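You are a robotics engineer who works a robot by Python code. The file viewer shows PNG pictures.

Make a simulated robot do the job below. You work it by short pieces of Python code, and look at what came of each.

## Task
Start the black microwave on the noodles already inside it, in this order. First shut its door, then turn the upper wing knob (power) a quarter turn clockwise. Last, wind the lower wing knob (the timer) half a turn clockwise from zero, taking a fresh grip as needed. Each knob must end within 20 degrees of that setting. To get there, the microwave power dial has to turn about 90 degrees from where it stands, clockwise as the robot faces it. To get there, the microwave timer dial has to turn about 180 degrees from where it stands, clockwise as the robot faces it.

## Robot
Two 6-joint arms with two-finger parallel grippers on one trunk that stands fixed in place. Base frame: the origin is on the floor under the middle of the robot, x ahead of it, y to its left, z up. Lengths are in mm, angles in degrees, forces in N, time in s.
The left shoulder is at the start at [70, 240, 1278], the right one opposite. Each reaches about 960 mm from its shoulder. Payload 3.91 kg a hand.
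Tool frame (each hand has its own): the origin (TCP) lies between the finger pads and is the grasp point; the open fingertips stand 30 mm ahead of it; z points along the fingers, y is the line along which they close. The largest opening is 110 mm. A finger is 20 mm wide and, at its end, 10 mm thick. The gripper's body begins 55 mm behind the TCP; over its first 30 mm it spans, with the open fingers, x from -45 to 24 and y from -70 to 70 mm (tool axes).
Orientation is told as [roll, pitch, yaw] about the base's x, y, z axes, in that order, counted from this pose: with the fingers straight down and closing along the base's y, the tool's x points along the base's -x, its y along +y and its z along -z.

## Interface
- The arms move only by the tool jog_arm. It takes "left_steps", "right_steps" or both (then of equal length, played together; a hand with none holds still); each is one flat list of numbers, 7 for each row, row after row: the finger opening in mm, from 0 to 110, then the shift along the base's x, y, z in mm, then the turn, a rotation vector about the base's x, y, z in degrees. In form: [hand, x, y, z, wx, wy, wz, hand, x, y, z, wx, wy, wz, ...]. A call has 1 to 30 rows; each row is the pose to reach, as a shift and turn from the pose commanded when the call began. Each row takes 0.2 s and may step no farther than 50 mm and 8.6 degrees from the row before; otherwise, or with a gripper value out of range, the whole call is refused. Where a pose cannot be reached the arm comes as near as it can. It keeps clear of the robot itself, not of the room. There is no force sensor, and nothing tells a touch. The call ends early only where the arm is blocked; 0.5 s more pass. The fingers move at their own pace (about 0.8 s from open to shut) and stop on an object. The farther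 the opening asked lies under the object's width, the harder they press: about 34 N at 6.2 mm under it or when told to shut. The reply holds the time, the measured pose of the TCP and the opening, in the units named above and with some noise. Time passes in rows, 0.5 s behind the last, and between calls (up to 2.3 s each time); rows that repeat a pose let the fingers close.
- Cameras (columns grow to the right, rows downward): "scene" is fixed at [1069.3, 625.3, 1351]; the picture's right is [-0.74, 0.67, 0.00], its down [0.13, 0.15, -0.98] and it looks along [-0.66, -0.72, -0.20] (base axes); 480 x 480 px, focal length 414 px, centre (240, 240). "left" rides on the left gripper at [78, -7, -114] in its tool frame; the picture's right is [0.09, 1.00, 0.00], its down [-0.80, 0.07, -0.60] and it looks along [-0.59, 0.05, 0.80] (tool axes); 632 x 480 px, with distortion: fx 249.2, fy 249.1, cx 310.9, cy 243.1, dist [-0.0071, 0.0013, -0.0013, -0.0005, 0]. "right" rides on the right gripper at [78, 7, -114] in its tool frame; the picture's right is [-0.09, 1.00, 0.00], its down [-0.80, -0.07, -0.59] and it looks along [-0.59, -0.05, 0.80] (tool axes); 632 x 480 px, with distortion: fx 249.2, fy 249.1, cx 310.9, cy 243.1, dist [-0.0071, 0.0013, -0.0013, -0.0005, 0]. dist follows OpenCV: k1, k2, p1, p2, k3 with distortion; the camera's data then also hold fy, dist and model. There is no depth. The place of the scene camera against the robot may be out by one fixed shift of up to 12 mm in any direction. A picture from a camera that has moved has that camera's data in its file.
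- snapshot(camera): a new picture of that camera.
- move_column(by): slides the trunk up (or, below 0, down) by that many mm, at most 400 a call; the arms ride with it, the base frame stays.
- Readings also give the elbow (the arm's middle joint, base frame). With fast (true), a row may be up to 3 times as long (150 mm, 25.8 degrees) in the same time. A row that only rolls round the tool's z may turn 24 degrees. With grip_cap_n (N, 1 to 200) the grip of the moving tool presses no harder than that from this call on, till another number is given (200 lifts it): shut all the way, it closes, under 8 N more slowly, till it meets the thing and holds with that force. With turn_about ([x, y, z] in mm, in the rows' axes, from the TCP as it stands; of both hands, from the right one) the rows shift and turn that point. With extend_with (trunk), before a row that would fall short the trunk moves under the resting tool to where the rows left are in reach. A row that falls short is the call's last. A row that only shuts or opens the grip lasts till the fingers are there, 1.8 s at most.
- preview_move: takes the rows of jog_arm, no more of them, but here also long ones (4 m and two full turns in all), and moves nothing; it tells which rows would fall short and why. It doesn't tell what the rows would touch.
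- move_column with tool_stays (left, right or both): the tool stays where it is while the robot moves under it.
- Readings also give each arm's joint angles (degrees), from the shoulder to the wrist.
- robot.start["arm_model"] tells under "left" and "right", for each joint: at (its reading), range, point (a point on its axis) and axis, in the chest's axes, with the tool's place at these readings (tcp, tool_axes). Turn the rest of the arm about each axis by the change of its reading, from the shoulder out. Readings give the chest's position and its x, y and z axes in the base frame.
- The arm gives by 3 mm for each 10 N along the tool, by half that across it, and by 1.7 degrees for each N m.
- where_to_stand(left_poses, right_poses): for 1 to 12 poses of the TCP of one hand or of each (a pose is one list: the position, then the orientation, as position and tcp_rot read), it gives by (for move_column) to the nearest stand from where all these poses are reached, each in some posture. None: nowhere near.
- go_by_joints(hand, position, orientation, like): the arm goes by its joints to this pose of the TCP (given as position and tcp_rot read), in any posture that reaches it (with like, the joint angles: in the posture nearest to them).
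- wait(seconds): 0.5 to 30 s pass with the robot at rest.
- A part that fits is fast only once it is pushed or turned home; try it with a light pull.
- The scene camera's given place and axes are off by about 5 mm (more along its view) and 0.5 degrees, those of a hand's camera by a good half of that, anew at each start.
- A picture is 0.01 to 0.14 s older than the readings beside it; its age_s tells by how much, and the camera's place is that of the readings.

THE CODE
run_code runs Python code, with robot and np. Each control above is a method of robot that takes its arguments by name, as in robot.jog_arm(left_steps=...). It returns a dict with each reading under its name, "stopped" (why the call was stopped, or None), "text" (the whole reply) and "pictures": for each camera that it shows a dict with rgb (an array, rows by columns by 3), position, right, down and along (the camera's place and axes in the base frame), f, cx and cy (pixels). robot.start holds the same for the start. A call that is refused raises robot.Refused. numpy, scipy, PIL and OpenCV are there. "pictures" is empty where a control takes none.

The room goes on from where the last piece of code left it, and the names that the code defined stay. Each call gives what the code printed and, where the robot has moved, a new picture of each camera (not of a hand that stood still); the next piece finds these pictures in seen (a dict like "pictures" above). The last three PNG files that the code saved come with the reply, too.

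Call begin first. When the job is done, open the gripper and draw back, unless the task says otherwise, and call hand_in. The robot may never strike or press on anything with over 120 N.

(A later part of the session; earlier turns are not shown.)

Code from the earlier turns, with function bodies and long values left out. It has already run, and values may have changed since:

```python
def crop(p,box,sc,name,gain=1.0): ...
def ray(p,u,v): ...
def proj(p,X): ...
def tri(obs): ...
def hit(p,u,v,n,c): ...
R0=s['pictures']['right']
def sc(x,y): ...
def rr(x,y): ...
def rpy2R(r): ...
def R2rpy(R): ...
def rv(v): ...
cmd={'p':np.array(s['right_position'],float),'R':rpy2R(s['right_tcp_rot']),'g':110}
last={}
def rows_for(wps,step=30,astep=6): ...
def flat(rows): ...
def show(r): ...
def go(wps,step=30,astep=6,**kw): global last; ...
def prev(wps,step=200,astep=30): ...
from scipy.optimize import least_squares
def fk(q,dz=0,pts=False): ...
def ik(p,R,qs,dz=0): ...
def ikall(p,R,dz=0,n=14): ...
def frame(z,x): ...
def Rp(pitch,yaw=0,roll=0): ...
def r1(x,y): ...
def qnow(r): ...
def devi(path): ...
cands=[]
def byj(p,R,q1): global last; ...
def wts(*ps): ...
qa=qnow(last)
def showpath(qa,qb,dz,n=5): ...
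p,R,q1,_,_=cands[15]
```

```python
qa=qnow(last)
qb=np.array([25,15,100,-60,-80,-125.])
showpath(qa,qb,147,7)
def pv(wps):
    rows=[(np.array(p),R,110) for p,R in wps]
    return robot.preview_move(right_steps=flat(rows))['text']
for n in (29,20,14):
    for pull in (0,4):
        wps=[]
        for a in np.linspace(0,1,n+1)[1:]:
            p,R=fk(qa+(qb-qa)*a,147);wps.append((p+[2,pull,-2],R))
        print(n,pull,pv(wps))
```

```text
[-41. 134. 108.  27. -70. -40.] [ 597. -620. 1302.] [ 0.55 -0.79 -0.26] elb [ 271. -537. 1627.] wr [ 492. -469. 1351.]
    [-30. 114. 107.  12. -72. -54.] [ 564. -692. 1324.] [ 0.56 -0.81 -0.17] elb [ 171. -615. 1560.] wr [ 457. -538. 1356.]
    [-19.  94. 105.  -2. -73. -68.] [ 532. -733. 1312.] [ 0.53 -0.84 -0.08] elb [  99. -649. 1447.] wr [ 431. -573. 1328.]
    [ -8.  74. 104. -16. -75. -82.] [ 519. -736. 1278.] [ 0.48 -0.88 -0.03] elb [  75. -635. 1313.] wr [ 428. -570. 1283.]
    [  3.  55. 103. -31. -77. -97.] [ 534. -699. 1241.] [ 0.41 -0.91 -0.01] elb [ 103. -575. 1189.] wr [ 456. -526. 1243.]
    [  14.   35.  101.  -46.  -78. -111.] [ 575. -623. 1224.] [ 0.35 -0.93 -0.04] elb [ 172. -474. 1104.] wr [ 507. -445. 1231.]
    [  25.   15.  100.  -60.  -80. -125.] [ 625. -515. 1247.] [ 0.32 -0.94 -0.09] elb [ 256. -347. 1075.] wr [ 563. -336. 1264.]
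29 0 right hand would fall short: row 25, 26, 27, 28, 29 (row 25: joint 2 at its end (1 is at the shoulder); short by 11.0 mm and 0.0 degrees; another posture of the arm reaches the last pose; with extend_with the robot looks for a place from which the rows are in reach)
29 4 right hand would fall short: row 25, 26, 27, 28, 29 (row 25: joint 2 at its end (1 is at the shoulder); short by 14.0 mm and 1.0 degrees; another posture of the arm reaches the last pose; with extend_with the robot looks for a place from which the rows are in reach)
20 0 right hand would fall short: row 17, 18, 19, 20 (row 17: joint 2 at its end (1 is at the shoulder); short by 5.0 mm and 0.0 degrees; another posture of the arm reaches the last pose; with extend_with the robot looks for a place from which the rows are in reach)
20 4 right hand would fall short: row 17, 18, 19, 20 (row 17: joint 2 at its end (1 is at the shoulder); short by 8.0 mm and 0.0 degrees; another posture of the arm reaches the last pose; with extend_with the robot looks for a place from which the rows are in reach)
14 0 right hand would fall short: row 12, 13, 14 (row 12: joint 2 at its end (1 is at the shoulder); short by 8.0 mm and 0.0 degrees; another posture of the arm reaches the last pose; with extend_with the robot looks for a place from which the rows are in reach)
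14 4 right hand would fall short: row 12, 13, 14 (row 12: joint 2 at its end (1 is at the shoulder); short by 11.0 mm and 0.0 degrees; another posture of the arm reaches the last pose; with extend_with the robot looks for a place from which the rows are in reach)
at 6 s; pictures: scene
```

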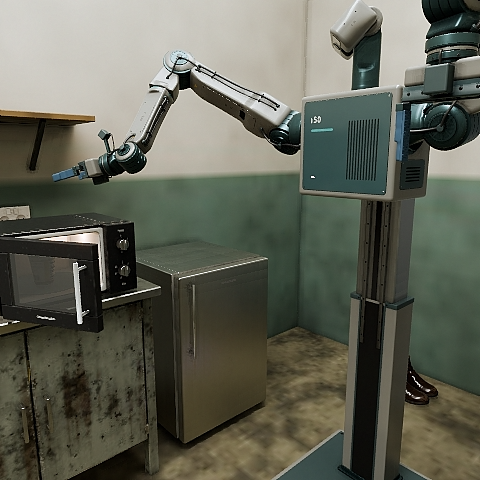

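```python
pA,RA=fk([-14,104,114,10,-60,-75.],147);print(pA,RA[:,2])
go([(pA,RA,110)])
qa=qnow(last)
qb=np.array([qa[0]+12,68,qa[2],qa[3]-20,qa[4],qa[5]-22])
showpath(qa,qb,147,3)
pB,RB=fk(qb,147);print([q.round(0) for q in ikall(pB,RB,147)])
byj(pB,RB,qb)
```

```text
[ 581.22593498 -627.06251083 1367.40533495] [ 0.77816715 -0.59509069 -0.20084129]
stop: None | pos [582.8, -626.9, 1365.8] rot [0.0, 77.9, 142.6] w 110.2 q [-13.4, 103.9, 0.0, 114.3, 10.7, -60.3, -76.0] elb [112.8, -637.8, 1517.5] t 7.6
    [-13. 104. 114.  11. -60. -76.] [ 580. -626. 1370.] [ 0.78 -0.6  -0.2 ] elb [ 113. -639. 1517.] wr [ 433. -512. 1409.]
    [ -7.  86. 114.   1. -60. -87.] [ 572. -631. 1331.] [ 0.8  -0.59 -0.16] elb [  87. -650. 1394.] wr [ 421. -520. 1360.]
    [ -1.  68. 114.  -9. -60. -98.] [ 576. -612. 1292.] [ 0.8  -0.59 -0.11] elb [  87. -621. 1272.] wr [ 424. -500. 1312.]
[array([-34., 112., 114.,  -7., -68., -45.]), array([ -1.,  68., 114.,  -9., -60., -98.])]
stop: None | pos [576.8, -611.0, 1292.2] rot [-33.0, 82.5, 110.7] w 110.2 q [-2.3, 68.7, 0.0, 114.5, -9.5, -60.3, -97.1] elb [83.6, -620.0, 1283.5] t 9.7
clock: 9.7
left_position: [450.7, 376.5, 1376.2]
left_tcp_rot: [0.0, 0.1, 0.0]
left_gripper_width: 109.8
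left_joint angles: [-11.4, 146.5, 0.0, 119.5, 138.6, -55.0, 19.3]
left_elbow: [154.5, 465.2, 1759.8]
right_position: [576.8, -611.0, 1292.2]
right_tcp_rot: [-33.0, 82.5, 110.7]
right_gripper_width: 110.2
right_joint angles: [-2.3, 68.7, 0.0, 114.5, -9.5, -60.3, -97.1]
right_elbow: [83.6, -620.0, 1283.5]
trunk travel left (down, up): [-923.0, 17.0]
chest position: [3.0, -0.1, 1429.6]
chest axes: [[1.0, 0.0, -0.002], [0.0, 1.0, 0.0006], [0.002, -0.0006, 1.0]]
at 10 s; pictures: scene, right
```

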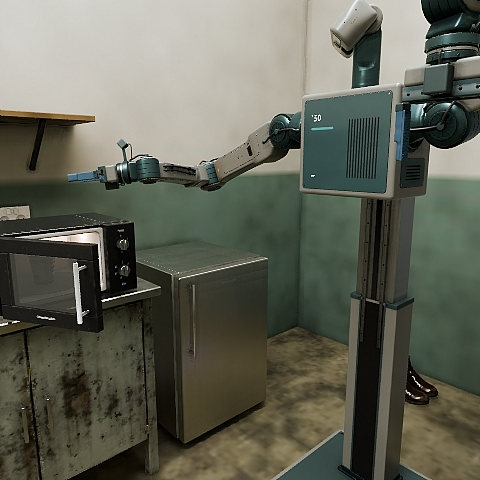

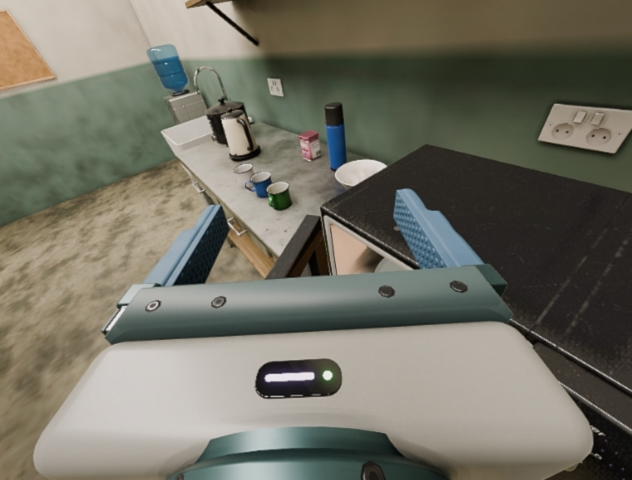

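```python
R3=seen['right']
def sim(wps,dz,q=None,step=40,astep=8):
    q=qnow(last) if q is None else q
    rows=rows_for(wps,step,astep);qs=[];es=[]
    for p,R,g in rows:
        q,e=ik(p,R,q,dz);qs.append(q);es.append(e)
    qs=np.array(qs);print('min',qs.min(0).round(),'max',qs.max(0).round(),'err',round(max(es),1),'end',qs[-1].round(),'elb',fk(qs[-1],dz,True)[2][2].round());return qs[-1]
w=[([640,-480,1280],Rp(5,10),110),([670,-350,1220],Rp(0,-5),110)]
sim(w,150);t=prev(w)['text']
if 'short' not in t: go(w)
```

```text
min [   9.   -8.   70.  -99.  -98. -131.] max [  39.   51.  114.  -16.  -69. -109.] err 0.0 end [  39.   -8.   70.  -99.  -98. -109.] elb [ 340. -181. 1124.]
every row is in reach
stop: None | pos [671.1, -350.3, 1217.9] rot [-153.2, 89.9, -68.0] w 110.2 q [38.2, -8.2, 0.0, 70.3, -99.4, -97.4, -108.6] elb [337.5, -184.2, 1124.6] t 13.8
at 14 s; pictures: scene, right
```

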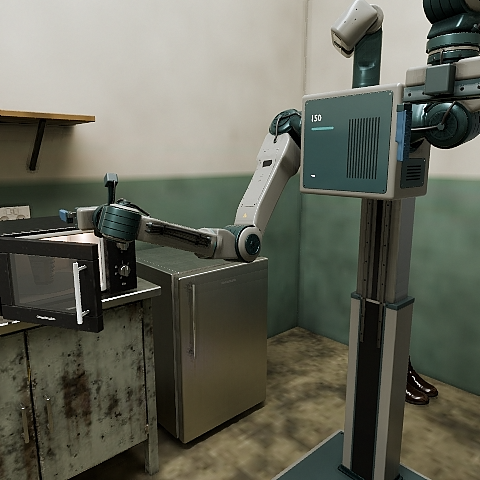

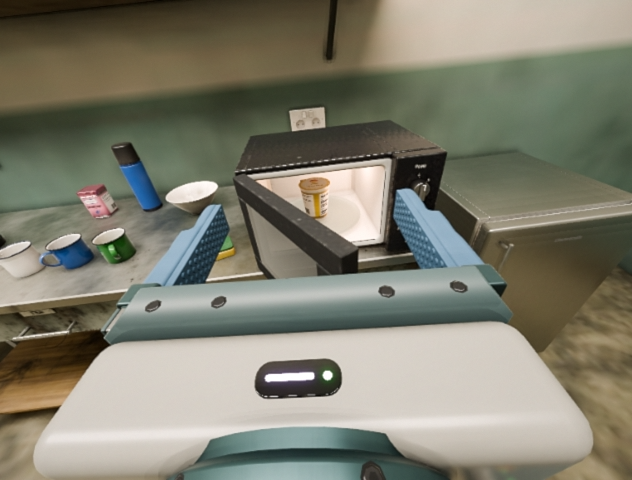

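```python
R4=seen['right']
def col(by,**kw):
    global last
    r=robot.move_column(by=by,**kw);last=r;show(r);print(r['chest position'])
    if not kw: cmd['p']=cmd['p']+[0,0,by]
    return r
col(-100)
R5=robot.snapshot(camera='right')['pictures']['right']
crop(R4,(200,100,470,300),4,'a.png',1.4);crop(R5,(200,60,470,300),4,'b.png',1.4)
```

```text
stop: None | pos [670.2, -350.3, 1120.2] rot [-143.2, 89.7, -58.0] w 110.2 q [38.4, -8.2, 0.0, 70.5, -99.4, -97.3, -109.0] elb [338.8, -183.5, 1026.0] t 15.7
[3.4, 0.7, 1327.8]
at 16 s; pictures: scene, right, left, a.png, b.png
```

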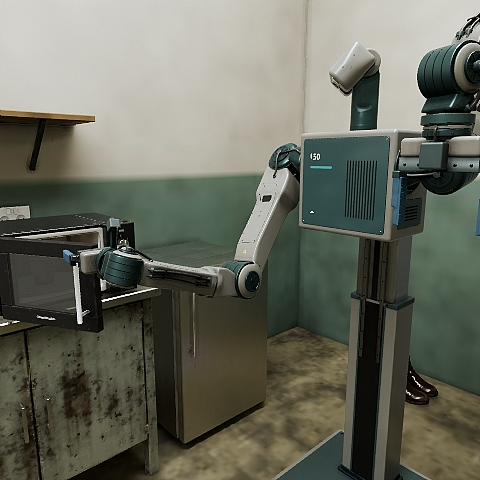

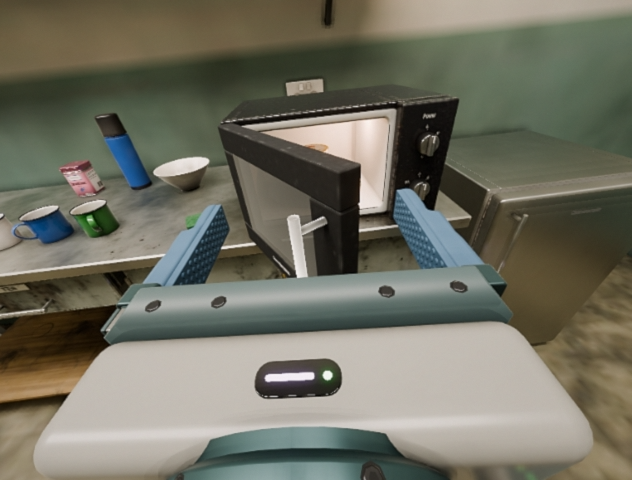

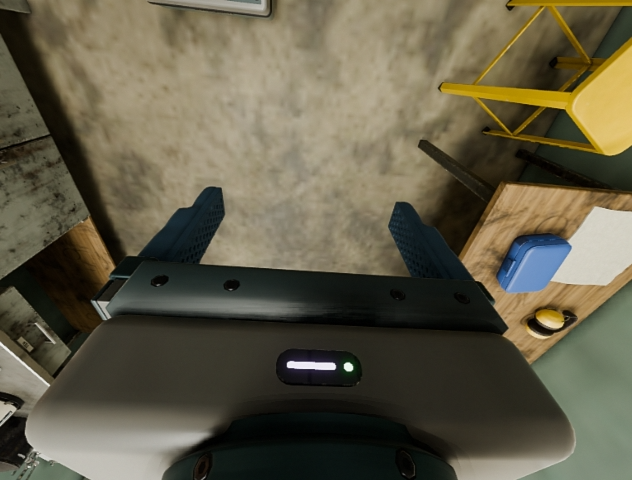

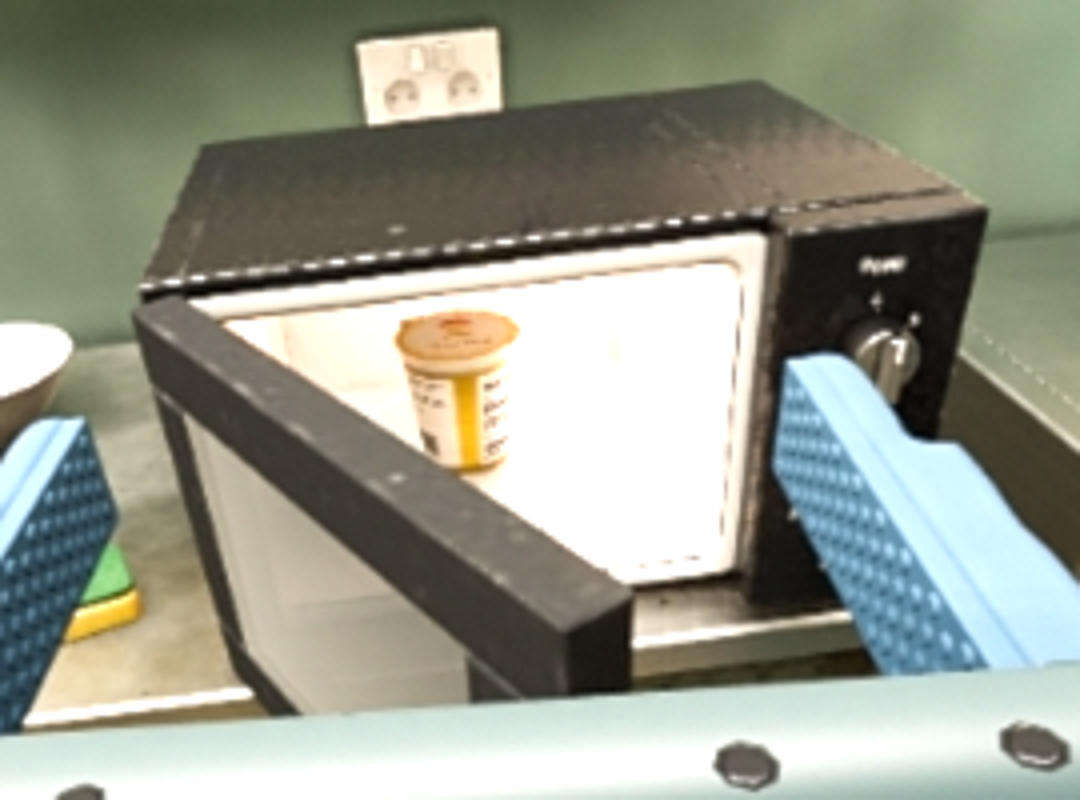

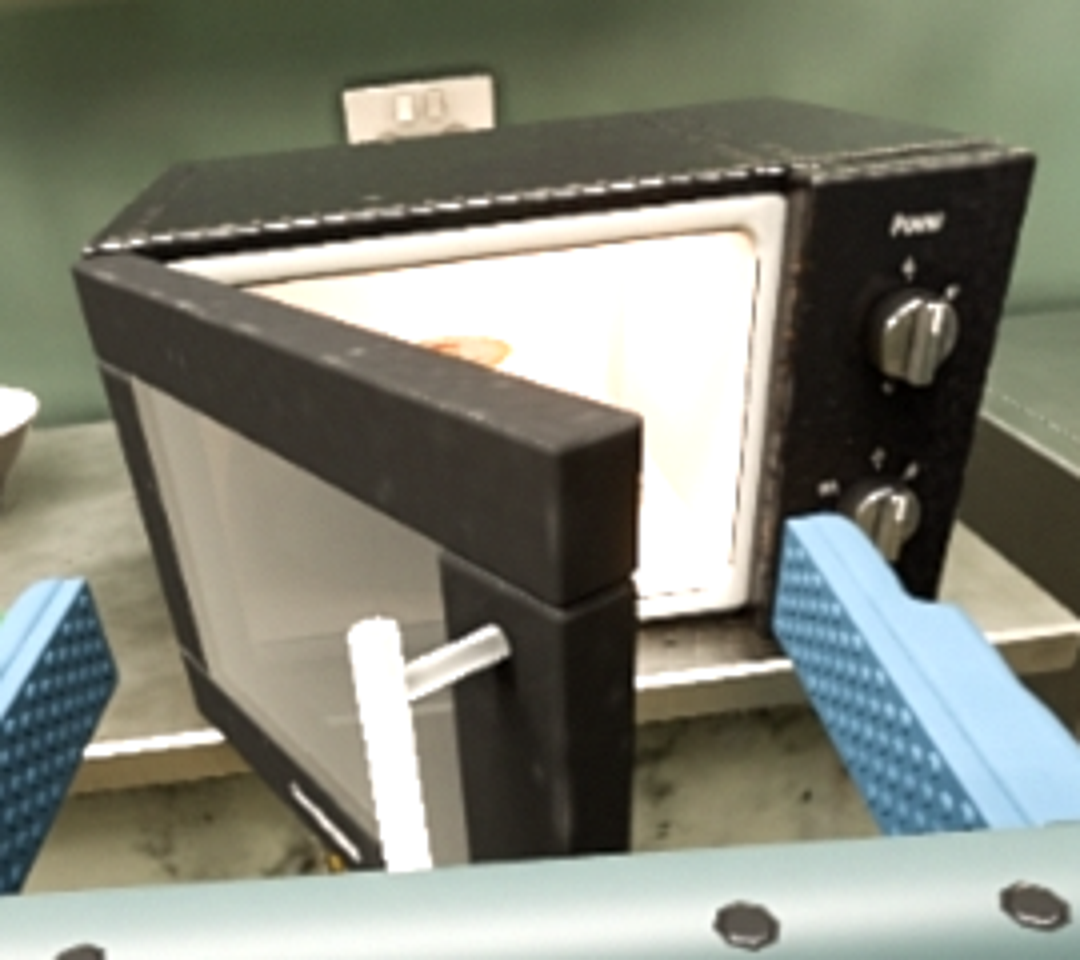

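```python
def r4(x,y): return (R4,200+x/4,100+y/4)
def r5(x,y): return (R5,200+x/4,60+y/4)
print('out top end',tri([r4(565,630),r5(560,452),r1(891,717)]))
print('in top end',tri([r4(632,590),r5(640,415),r1(875,680)]))
print('out top hinge',tri([r4(135,312),r5(73,265)]), hit(*r4(135,312),[0,0,1],1117))
print('band bottom',tri([r5(565,612),sc(465,402)]))
print('handle top',tri([r5(374,627),r1(868,742),sc(376,414)]))
print('TR',tri([r4(988,207),r5(1035,157),r1(97,107),rr(135,135)]))
print('TL',tri([r4(788,225),r5(812,181),r1(215,424),rr(365,540)]))
print('body top hinge',tri([r4(140,288),r5(85,250)]),hit(*r4(140,288),[0,0,1],1117))
```

```text
out top end (array([ 637.9, -451.3, 1113.6]), [0.4, 1.0, 0.8])
in top end (array([ 615.6, -462.1, 1115.4]), [1.2, 0.8, 1.5])
out top hinge (array([ 810.5, -750.5, 1112.5]), [0.4, 0.4]) [ 806.8 -738.  1117. ]
band bottom (array([ 638.2, -431.6, 1081.2]), [2.4, 2.4])
handle top (array([ 680.4, -452.4, 1074.9]), [4.1, 2.1, 4.6])
TR (array([ 354.9, -751.1, 1113.4]), [2.2, 1.5, 1.2, 0.6])
TL (array([ 463.3, -750.2, 1115. ]), [3.6, 2.3, 0.7, 0.9])
body top hinge (array([ 813.2, -787.7, 1112.4]), [0.3, 0.3]) [ 810.  -773.9 1117. ]
at 16 s; pictures: none, as the robot has not moved
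```

```python
H=np.array([810.5,-750.5]);rho=318
def doorpose(th,off=0,z=1098):
    t=np.radians(th);C=np.r_[H+rho*np.array([-np.cos(t),np.sin(t)])+off*np.array([np.sin(t),np.cos(t)]),z]
    R=Rp(5,-max(th,0)/3.5)
    return (C-30*R[:,2]-10*R[:,1],R,0)
sim([doorpose(60,20)]+[doorpose(t) for t in range(60,-1,-5)],50)
go([(cmd['p'],cmd['R'],0)])
pp,RR,_=doorpose(60,12)
go([(pp+[8,50,0],RR,0),(pp,RR,0)],step=20)
```

```text
min [  12.   -5.   54.  -95. -107. -115.] max [  48.   45.   96.  -41.  -93. -100.] err 0.0 end [  12.   45.   93.  -41.  -93. -103.] elb [ 149. -529. 1047.]
stop: None | pos [671.2, -349.8, 1118.1] rot [-80.2, 89.8, 4.8] w 0.0 q [38.4, -8.2, 0.0, 70.4, -99.2, -97.4, -108.9] elb [338.8, -183.5, 1026.0] t 17.3
stop: None | pos [682.0, -442.2, 1101.2] rot [-0.1, 84.9, 72.6] w 0.0 q [46.1, 2.1, 0.0, 56.7, -86.9, -106.9, -101.7] elb [380.4, -257.6, 1057.0] t 19.2
at 19 s; pictures: scene, right
```

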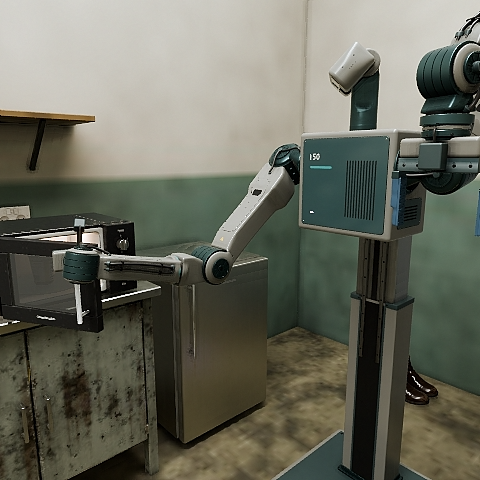

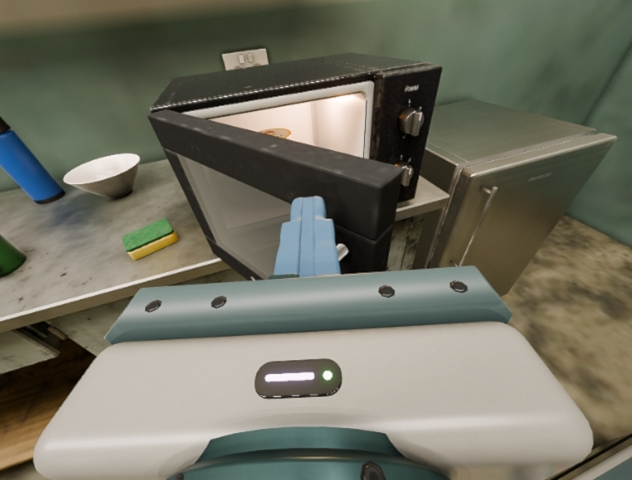

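```python
go([doorpose(60,6),doorpose(60,0)]+[doorpose(t) for t in np.arange(58.5,29,-1.5)],step=15)
```

```text
stop: None | pos [549.1, -561.6, 1099.3] rot [2.6, 85.1, 83.7] w 0.0 q [23.4, 19.0, 0.0, 91.9, -70.2, -100.6, -114.8] elb [241.6, -372.4, 980.5] t 24.8
at 25 s; pictures: scene, right
```

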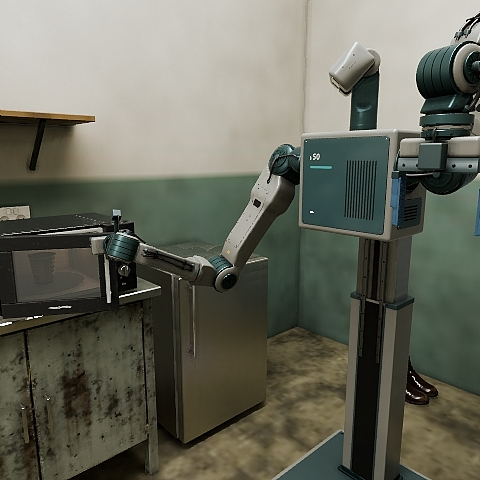

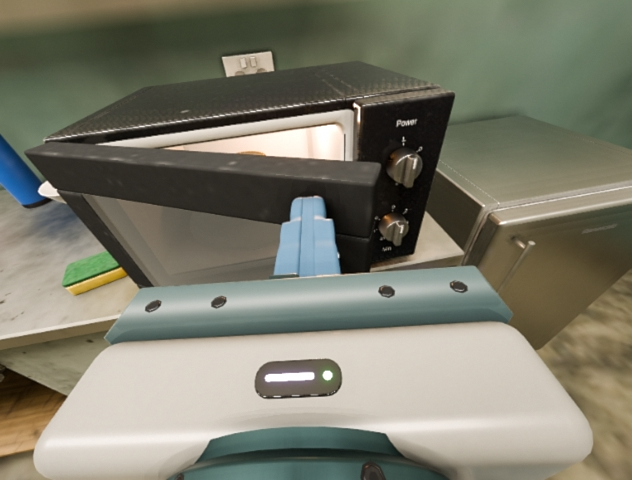

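```python
R6=seen['right']
go([doorpose(t) for t in np.linspace(28.5,2,20)],step=15)
R7=robot.snapshot(camera='right')['pictures']['right']
crop(R7,(230,60,560,300),3.5,'a.png',1.6)
```

```text
stop: None | pos [503.6, -710.1, 1099.4] rot [2.5, 84.9, 91.5] w 0.0 q [11.9, 43.5, 0.0, 93.7, -42.0, -94.6, -104.4] elb [148.6, -523.2, 1042.7] t 30.0
at 30 s; pictures: scene, right, a.png
```

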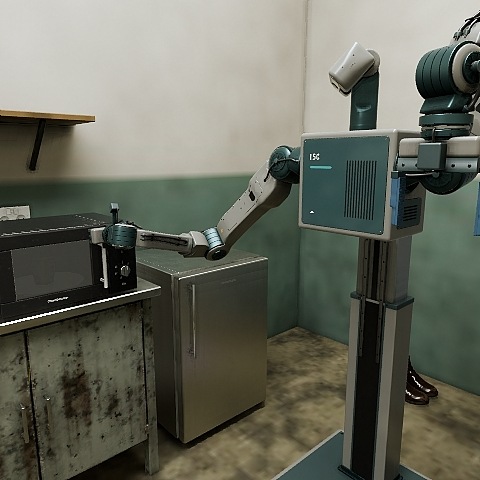

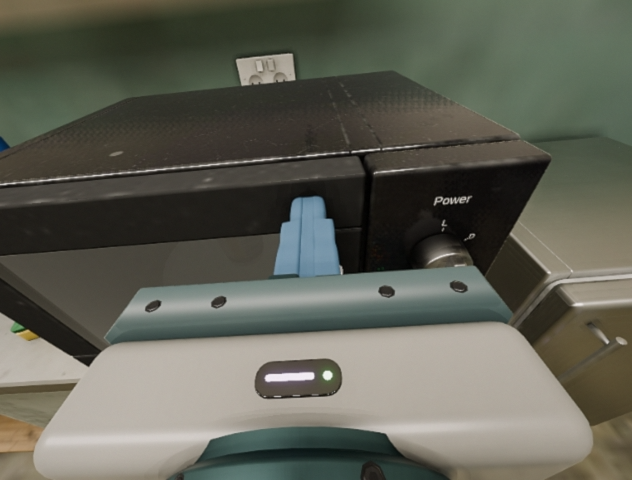

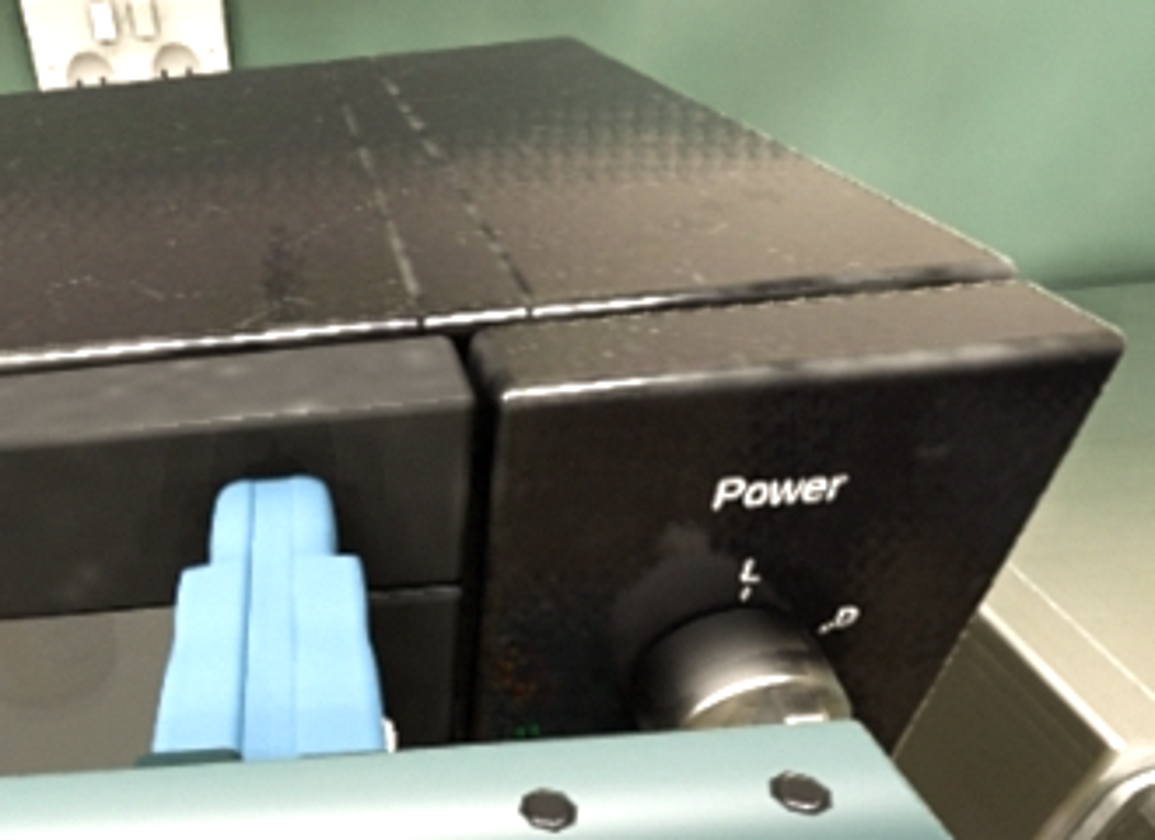

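```python
def r7(x,y): return (R7,230+x/3.5,60+y/3.5)
print('door edge',hit(*r7(465,402),[0,0,1],1114),hit(*r7(5,448),[0,0,1],1114),'panel',hit(*r7(505,396),[0,0,1],1114),hit(*r7(1115,345),[0,0,1],1114))
for th in (1.0,0.3,-0.3):
    w=doorpose(th);r=go([w],step=3);print(' cmd',w[0].round(1),'err',(np.array(r['right_position'])-w[0]).round(1))
    if r['right_position'][1]-w[0][1]>2.5: break
R8=robot.snapshot(camera='right')['pictures']['right']
crop(R8,(230,60,560,300),3.5,'a.png',1.6)
```

```text
door edge [ 468.8 -746.7 1114. ] [ 551.4 -744.4 1114. ] panel [ 461.5 -747.6 1114. ] [ 355.8 -746.9 1114. ]
stop: None | pos [502.3, -713.2, 1100.1] rot [3.3, 84.8, 92.9] w 0.0 q [11.6, 44.1, 0.0, 93.5, -41.1, -94.0, -104.0] elb [151.6, -525.5, 1042.9] t 30.8
 cmd [ 502.7 -715.1 1100.6] err [-0.4  1.9 -0.5]
stop: None | pos [502.3, -713.3, 1100.1] rot [2.9, 84.9, 92.6] w 0.0 q [11.6, 44.2, 0.0, 93.2, -40.8, -93.8, -103.7] elb [149.5, -526.7, 1046.4] t 31.5
 cmd [ 502.5 -719.  1100.6] err [-0.2  5.7 -0.5]
at 31 s; pictures: scene, right, a.png
```

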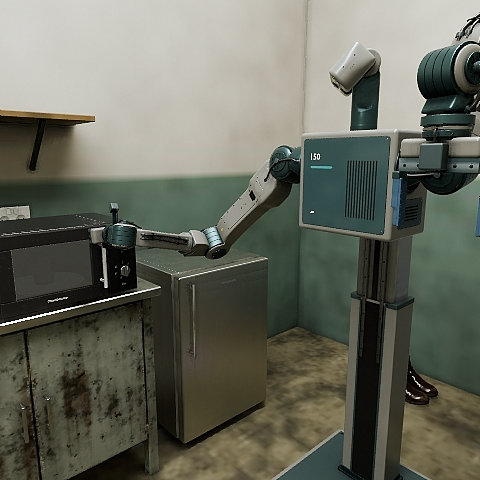

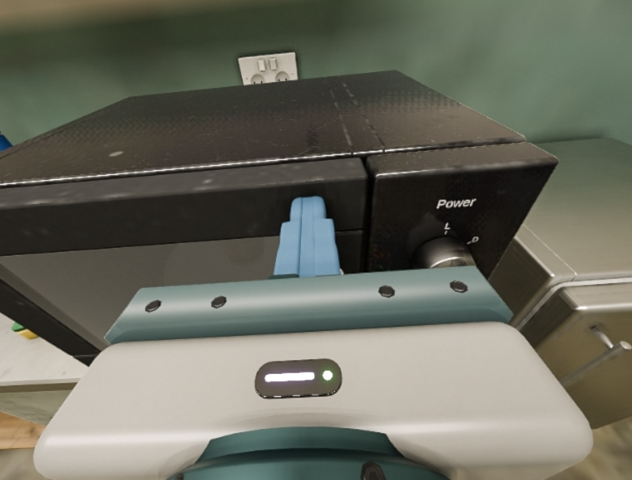

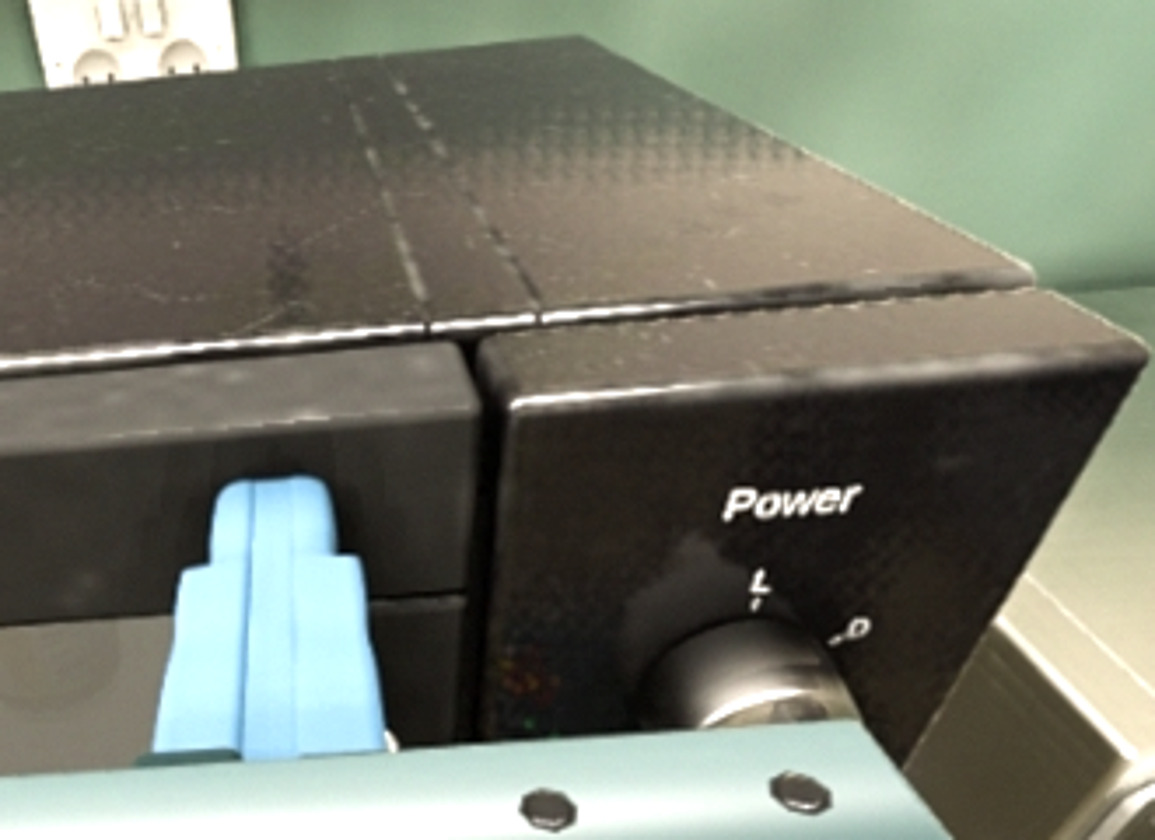

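```python
go([(cmd['p']+[0,15,0],cmd['R'],0)],step=8)
go([([502,-630,1100],Rp(0),0)],step=25)
Ra=robot.snapshot(camera='right')['pictures']['right']
w=[([408,-640,1042],Rp(0),60)]
sim(w,50)
go(w,step=25)
Rb=robot.snapshot(camera='right')['pictures']['right']
crop(Ra,(300,80,560,300),4,'a.png',1.5);crop(Rb,(220,60,420,280),5,'b.png',1.5)
```

```text
stop: None | pos [503.4, -704.6, 1099.1] rot [3.2, 84.9, 93.0] w 0.0 q [11.6, 43.1, 0.0, 94.5, -42.2, -94.6, -104.7] elb [152.0, -519.8, 1036.0] t 32.6
stop: None | pos [501.6, -630.2, 1097.9] rot [-102.2, 89.8, -12.1] w 0.0 q [11.0, 33.2, 0.0, 100.3, -57.3, -95.6, -109.3] elb [157.4, -463.7, 997.2] t 33.7
min [  -7.   35.  103.  -55. -101. -106.] max [  5.  41. 107. -51. -97. -96.] err 0.0 end [  -7.   41.  107.  -51. -101.  -96.] elb [  53. -507. 1017.]
stop: None | pos [409.3, -640.5, 1040.4] rot [-177.9, 89.8, -87.7] w 60.4 q [-7.1, 40.8, 0.0, 107.5, -50.7, -101.1, -96.2] elb [51.0, -507.9, 1016.6] t 35.3
at 35 s; pictures: scene, right, a.png, b.png
```

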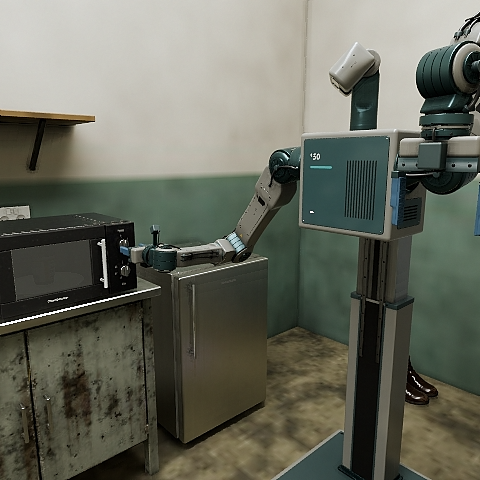

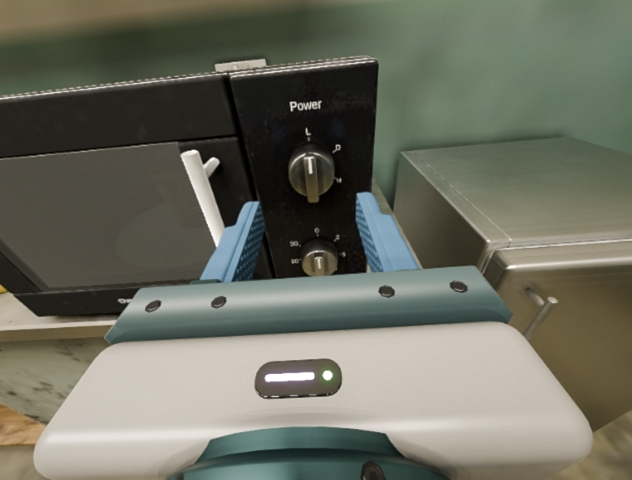

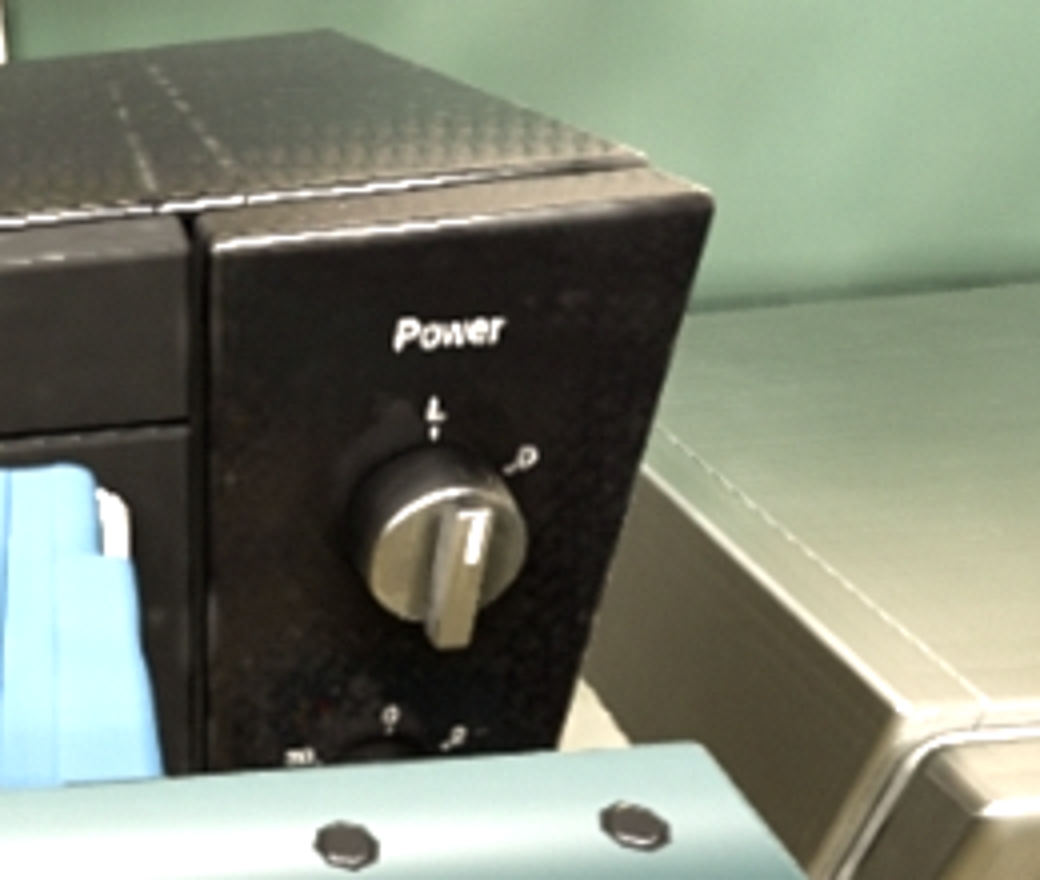

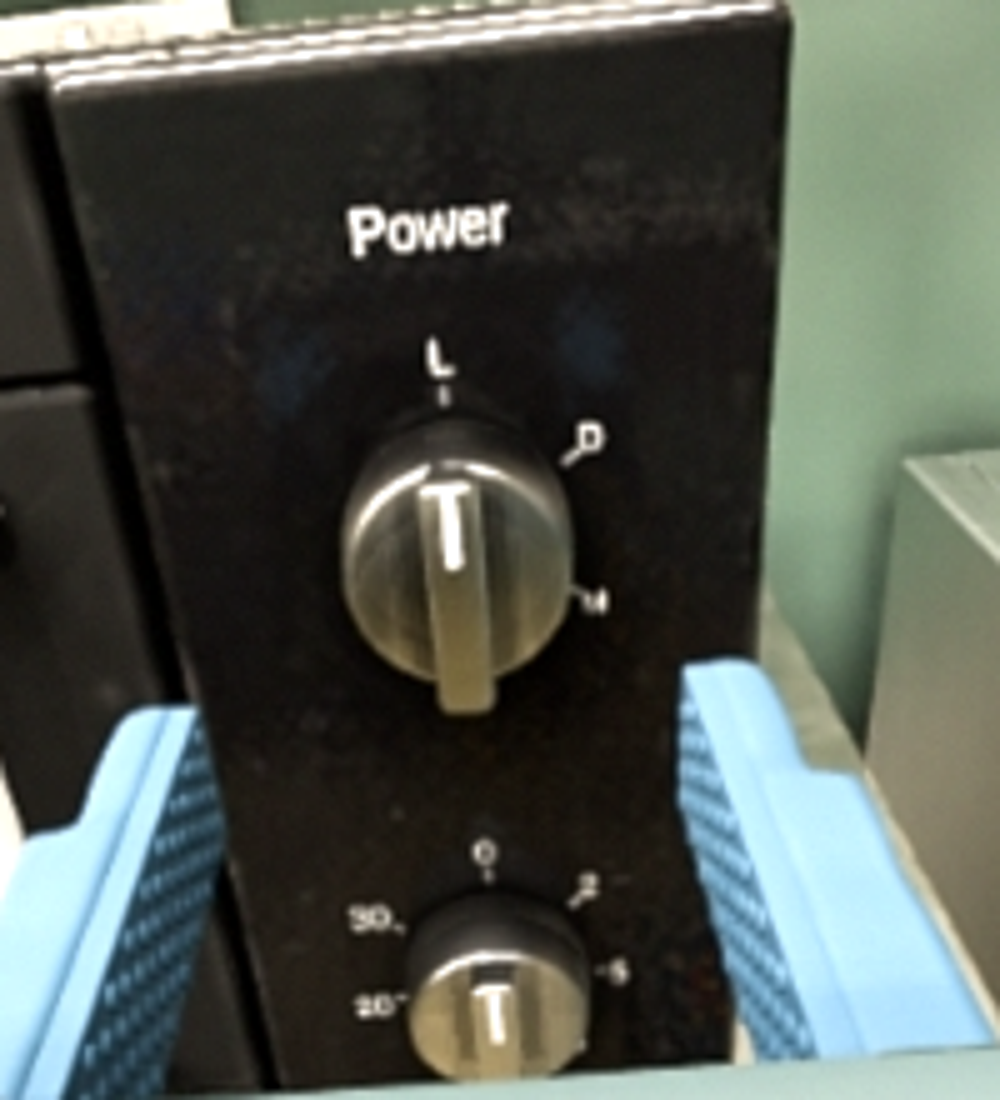

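```python
def ra(x,y): return (Ra,300+x/4,80+y/4)
def rb(x,y): return (Rb,220+x/5,60+y/5)
for a,b in [((457,509),(419,484)),((492,508),(476,481)),((438,648),(441,714)),((470,645),(494,711)),((434,433),(443,394)),((390,716),(484,852))]:
    print(tri([ra(*a),rb(*b)]))
w=[([408,-650,990],Rp(0),60)];go(w,step=25)
Rc=robot.snapshot(camera='right')['pictures']['right']
w=[([408,-650,1000],Rp(0,0,90),60)];sim(w,50);print(prev(w)['text']);go(w,step=25,astep=8)
Rd_=robot.snapshot(camera='right')['pictures']['right']
crop(Rc,(220,20,420,280),4,'a.png',1.5);crop(Rd_,(180,80,440,260),4.5,'b.png',1.5)
```

```text
(array([ 413.3, -712.3, 1063.5]), [0.3, 0.3])
(array([ 405. , -713.6, 1062.6]), [0.1, 0.1])
(array([ 413.3, -709.3, 1027.4]), [0.6, 0.6])
(array([ 404.8, -711.7, 1026. ]), [0.5, 0.5])
(array([ 409.7, -741.4, 1068.4]), [0.0, 0.0])
(array([ 409.5, -743.1,  977.6]), [0.4, 0.4])
stop: None | pos [407.9, -651.8, 989.5] rot [179.9, 89.8, -90.0] w 60.4 q [-7.5, 37.0, 0.0, 100.3, -53.7, -96.1, -90.7] elb [46.6, -487.5, 998.2] t 36.5
min [ -7.  37. 100. -54. -97. -83.] max [ -7.  38. 101. -53. -96.  -2.] err 0.0 end [ -7.  38. 101. -53. -97.  -2.] elb [  49. -492. 1005.]
every row is in reach
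every row is in reach
stop: None | pos [408.4, -651.2, 998.8] rot [-90.1, -0.2, 0.2] w 60.4 q [-7.7, 38.1, 0.0, 101.7, -52.5, -97.0, -1.3] elb [45.6, -496.0, 1004.9] t 39.4
at 39 s; pictures: scene, right, a.png, b.png
```

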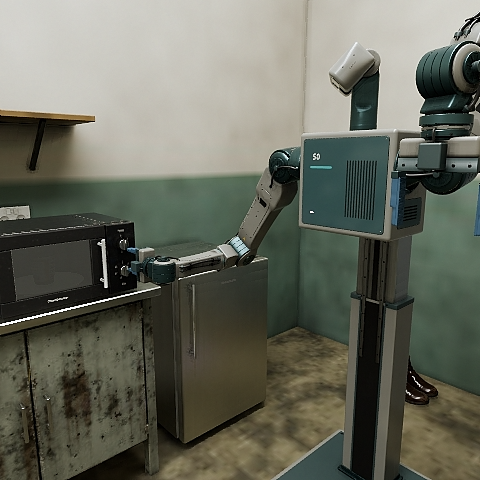

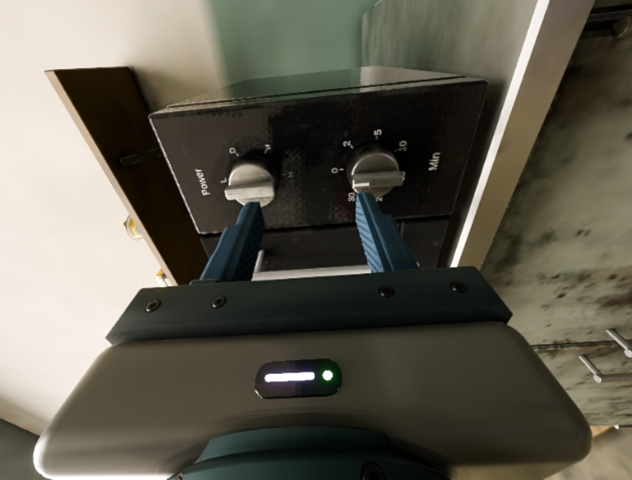

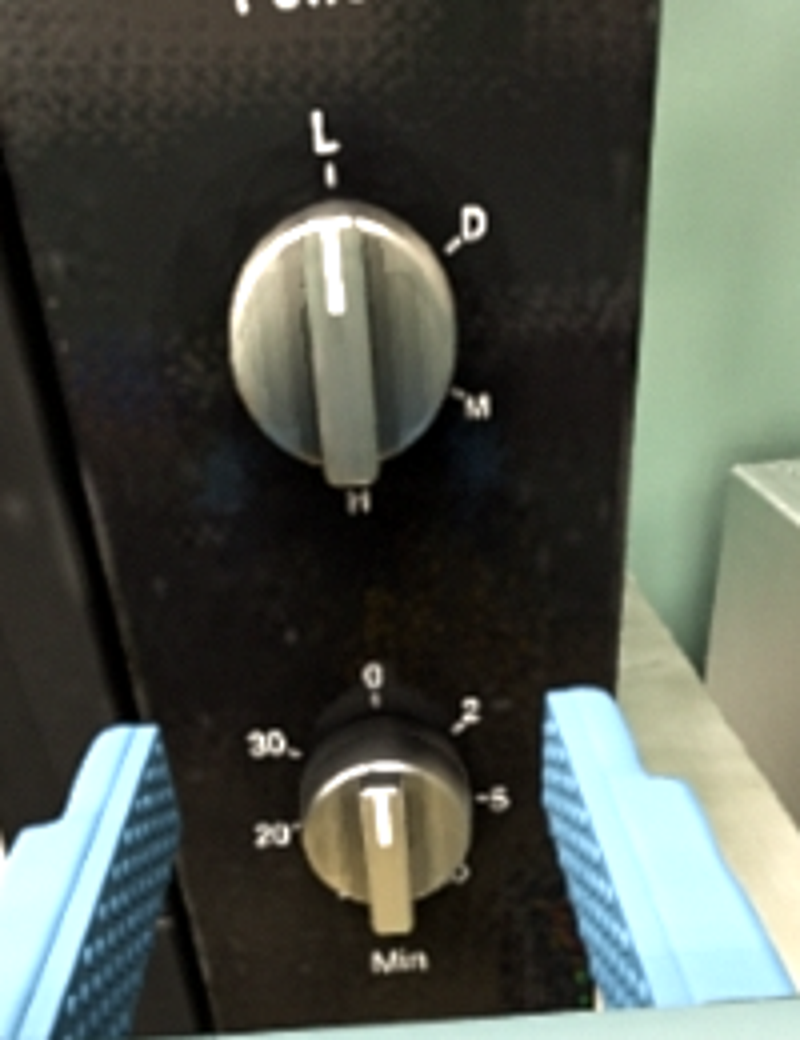

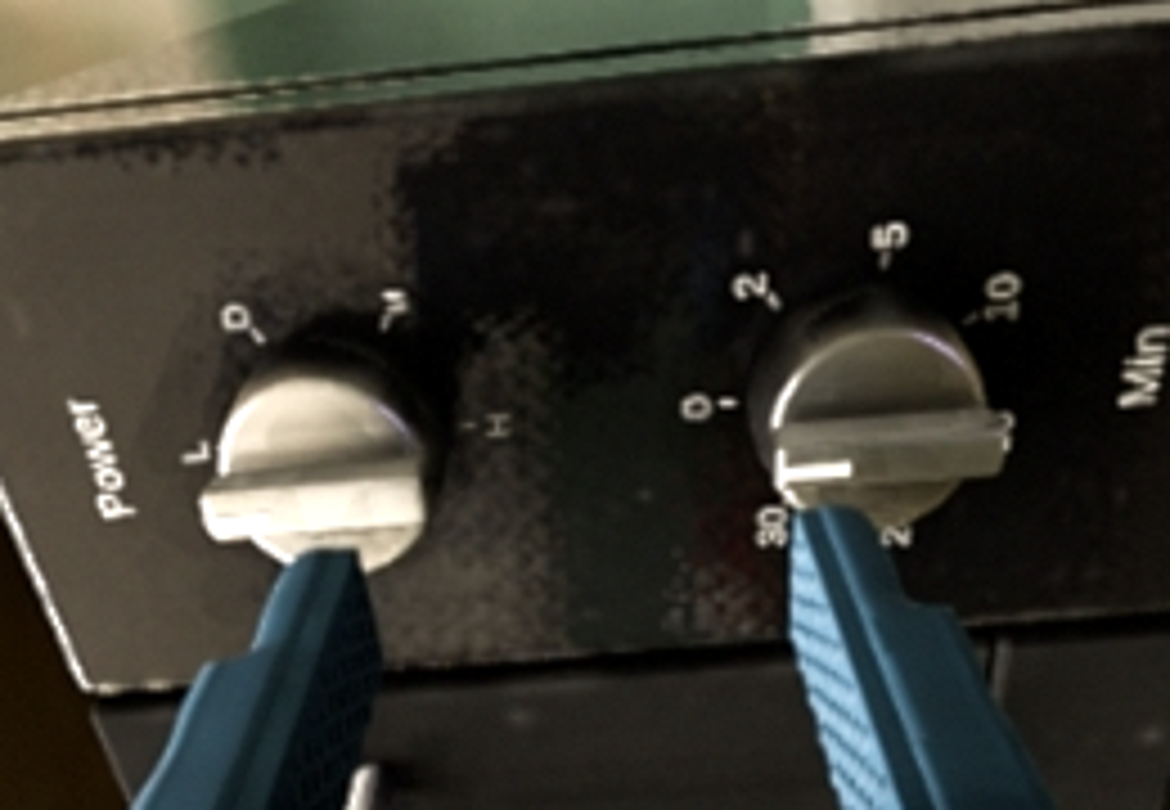

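```python
def rc(x,y): return (Rc,220+x/4,20+y/4)
def rd(x,y): return (Rd_,180+x/4.5,80+y/4.5)
obs={
'pTL':[ra(457,509),rb(419,484),rc(309,228),rd(203,542)],
'pTR':[ra(492,508),rb(476,481),rc(364,226),rd(200,495)],
'pBL':[ra(438,648),rb(441,714),rc(326,488),rd(422,523)],
'pBR':[ra(470,645),rb(494,711),rc(378,484),rd(420,478)],
'tTL':[rb(470,984),rc(361,788),rd(777,492)],
'tTR':[rb(514,982),rc(403,786),rd(778,452)],
'tBL':[rc(374,936),rd(1002,473)],
'tBR':[rc(412,933),rd(1008,432)],
'Ltick':[ra(434,433),rb(443,394),rc(331,175),r7(746,594)],
'D':[ra(526,457),rb(591,437),rc(473,223),rd(236,318),r7(846,617)],
'M':[rb(595,602),rc(477,407),rd(396,302)],
'H':[rc(358,502),rd(498,426)],
'0':[ra(390,716),rb(484,852),rc(373,676),rd(696,407)],
'0t':[rb(488,876),rc(376,700),rd(727,404)],
'2':[ra(458,736),rb(589,885),rc(470,711),rd(750,287)],
'5':[rb(619,971),rc(498,798),rd(889,237)],
'5t':[rb(601,971),rc(481,798),rd(884,261)],
'30':[ra(301,756),rb(370,918),rc(266,744),rd(771,526)],
}
names=list(obs)
def corr(p,e):
    B=np.array([p['right'],p['down'],p['along']]).T
    B2=B@rv(e[3:]);q=dict(p);q['position']=p['position']+B@e[:3];q['right'],q['down'],q['along']=B2.T;return q
X0=np.array([tri(obs[n])[0] for n in names])
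def res(v):
    e=v[:6];X=v[6:].reshape(-1,3);o=list(e[:3]/2.5)+list(e[3:]/0.3)
    for n,x in zip(names,X):
        for p,u,w in obs[n]: o+=list((proj(corr(p,e),x)[0]+0.5-[u,w])/1.0)
    return np.array(o)
sol=least_squares(res,np.r_[np.zeros(6),X0.ravel()]);E=sol.x[:6];print(E.round(2),np.sqrt(np.mean(sol.fun**2)))
XX=dict(zip(names,sol.x[6:].reshape(-1,3)))
for n,x0 in zip(names,X0): print(n,XX[n].round(1),x0)
print('pwr',np.mean([XX[k] for k in ('pTL','pTR','pBL','pBR')],0),'tim',np.mean([XX[k] for k in ('tTL','tTR','tBL','tBR')],0))
# disc face from the rolled view: wing root
for a in [(215,478),(420,460),(775,430),(985,412)]: print(hit(corr(Rd_,E),*rd(*a)[1:],[1,0,0],XX['pTR'][0]))
```

```text
[ 0.33 -3.27 -3.17 -0.34  0.25  0.11] 0.9946320349987908
pTL [ 410.4 -715.2 1064.2] [ 412.2 -711.8 1062.8]
pTR [ 402.1 -716.6 1063.4] [ 404.1 -713.2 1061.8]
pBL [ 410.8 -714.4 1026.6] [ 412.4 -711.1 1025.6]
pBR [ 402.3 -715.4 1025.9] [ 404.1 -712.1 1025. ]
tTL [ 411.6 -718.1  964.6] [ 412.4 -712.2  966.3]
tTR [ 403.  -716.6  965.1] [ 404.1 -710.8  966.7]
tBL [ 410.7 -715.7  926.5] [ 411.  -708.2  930.3]
tBR [ 402.4 -714.   927.3] [ 402.9 -706.7  931.1]
Ltick [ 406.7 -744.4 1069.5] [ 408.4 -744.5 1066.5]
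D [ 382.2 -745.6 1060.1] [ 384.7 -743.6 1058.3]
M [ 382.5 -749.1 1030. ] [ 384.4 -742.2 1029.3]
H [ 406.4 -746.3 1014.6] [ 406.8 -737.2 1014.3]
0 [ 406.9 -747.7  976.3] [ 408.7 -743.8  976.6]
0t [ 407.1 -748.6  969.9] [ 408.1 -741.7  971.3]
2 [ 385.1 -747.5  965.8] [ 387.4 -743.7  966.5]
5 [ 379.2 -748.8  940.7] [ 381.2 -742.   943.2]
5t [ 383.3 -748.7  941.2] [ 385.2 -741.8  943.8]
30 [ 433.3 -747.1  961.8] [ 434.4 -743.3  962.5]
pwr [ 406.39661563 -715.37640511 1045.01837309] tim [ 406.92550798 -716.08165469  945.88210319]
[ 402.1 -721.3 1062.4]
[ 402.1 -721.2 1025.8]
[ 402.1 -720.7  964.2]
[ 402.1 -720.5  928.6]
at 39 s; pictures: none, as the robot has not moved
```

```python
Rt=rpy2R([179.9,89.8,-90.0]);pt=np.array([407.9,-651.8,989.5])
for e in (np.zeros(6),E):
    for (u,v),y in (((157,727),-30.2),((548,693),30.2),((180,830),-30.2),((543,800),30.2)):
        o,d=ray(corr(Rc,e),*rc(u,v)[1:]);o=Rt.T@(o-pt);d=Rt.T@d
        print((o+d*(30-o[2])/d[2]).round(1),end=' ')
    print()
crop(R0,(110,70,210,140),10,'a.png',1.1)
crop(R5,(405,120,455,200),12,'b.png',1.6)
crop(Ra,(380,180,440,250),14,'c.png',1.5)
```

```text
[  6.9 -32.9  30. ] [ 7.4 29.3 30. ] [-12.7 -33.1  30. ] [-12.1  28.9  30. ] 
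[ 10.  -31.7  30. ] [10.4 30.9 30. ] [ -9.8 -31.9  30. ] [-9.3 30.5 30. ]
at 39 s; pictures: a.png, b.png, c.png
```

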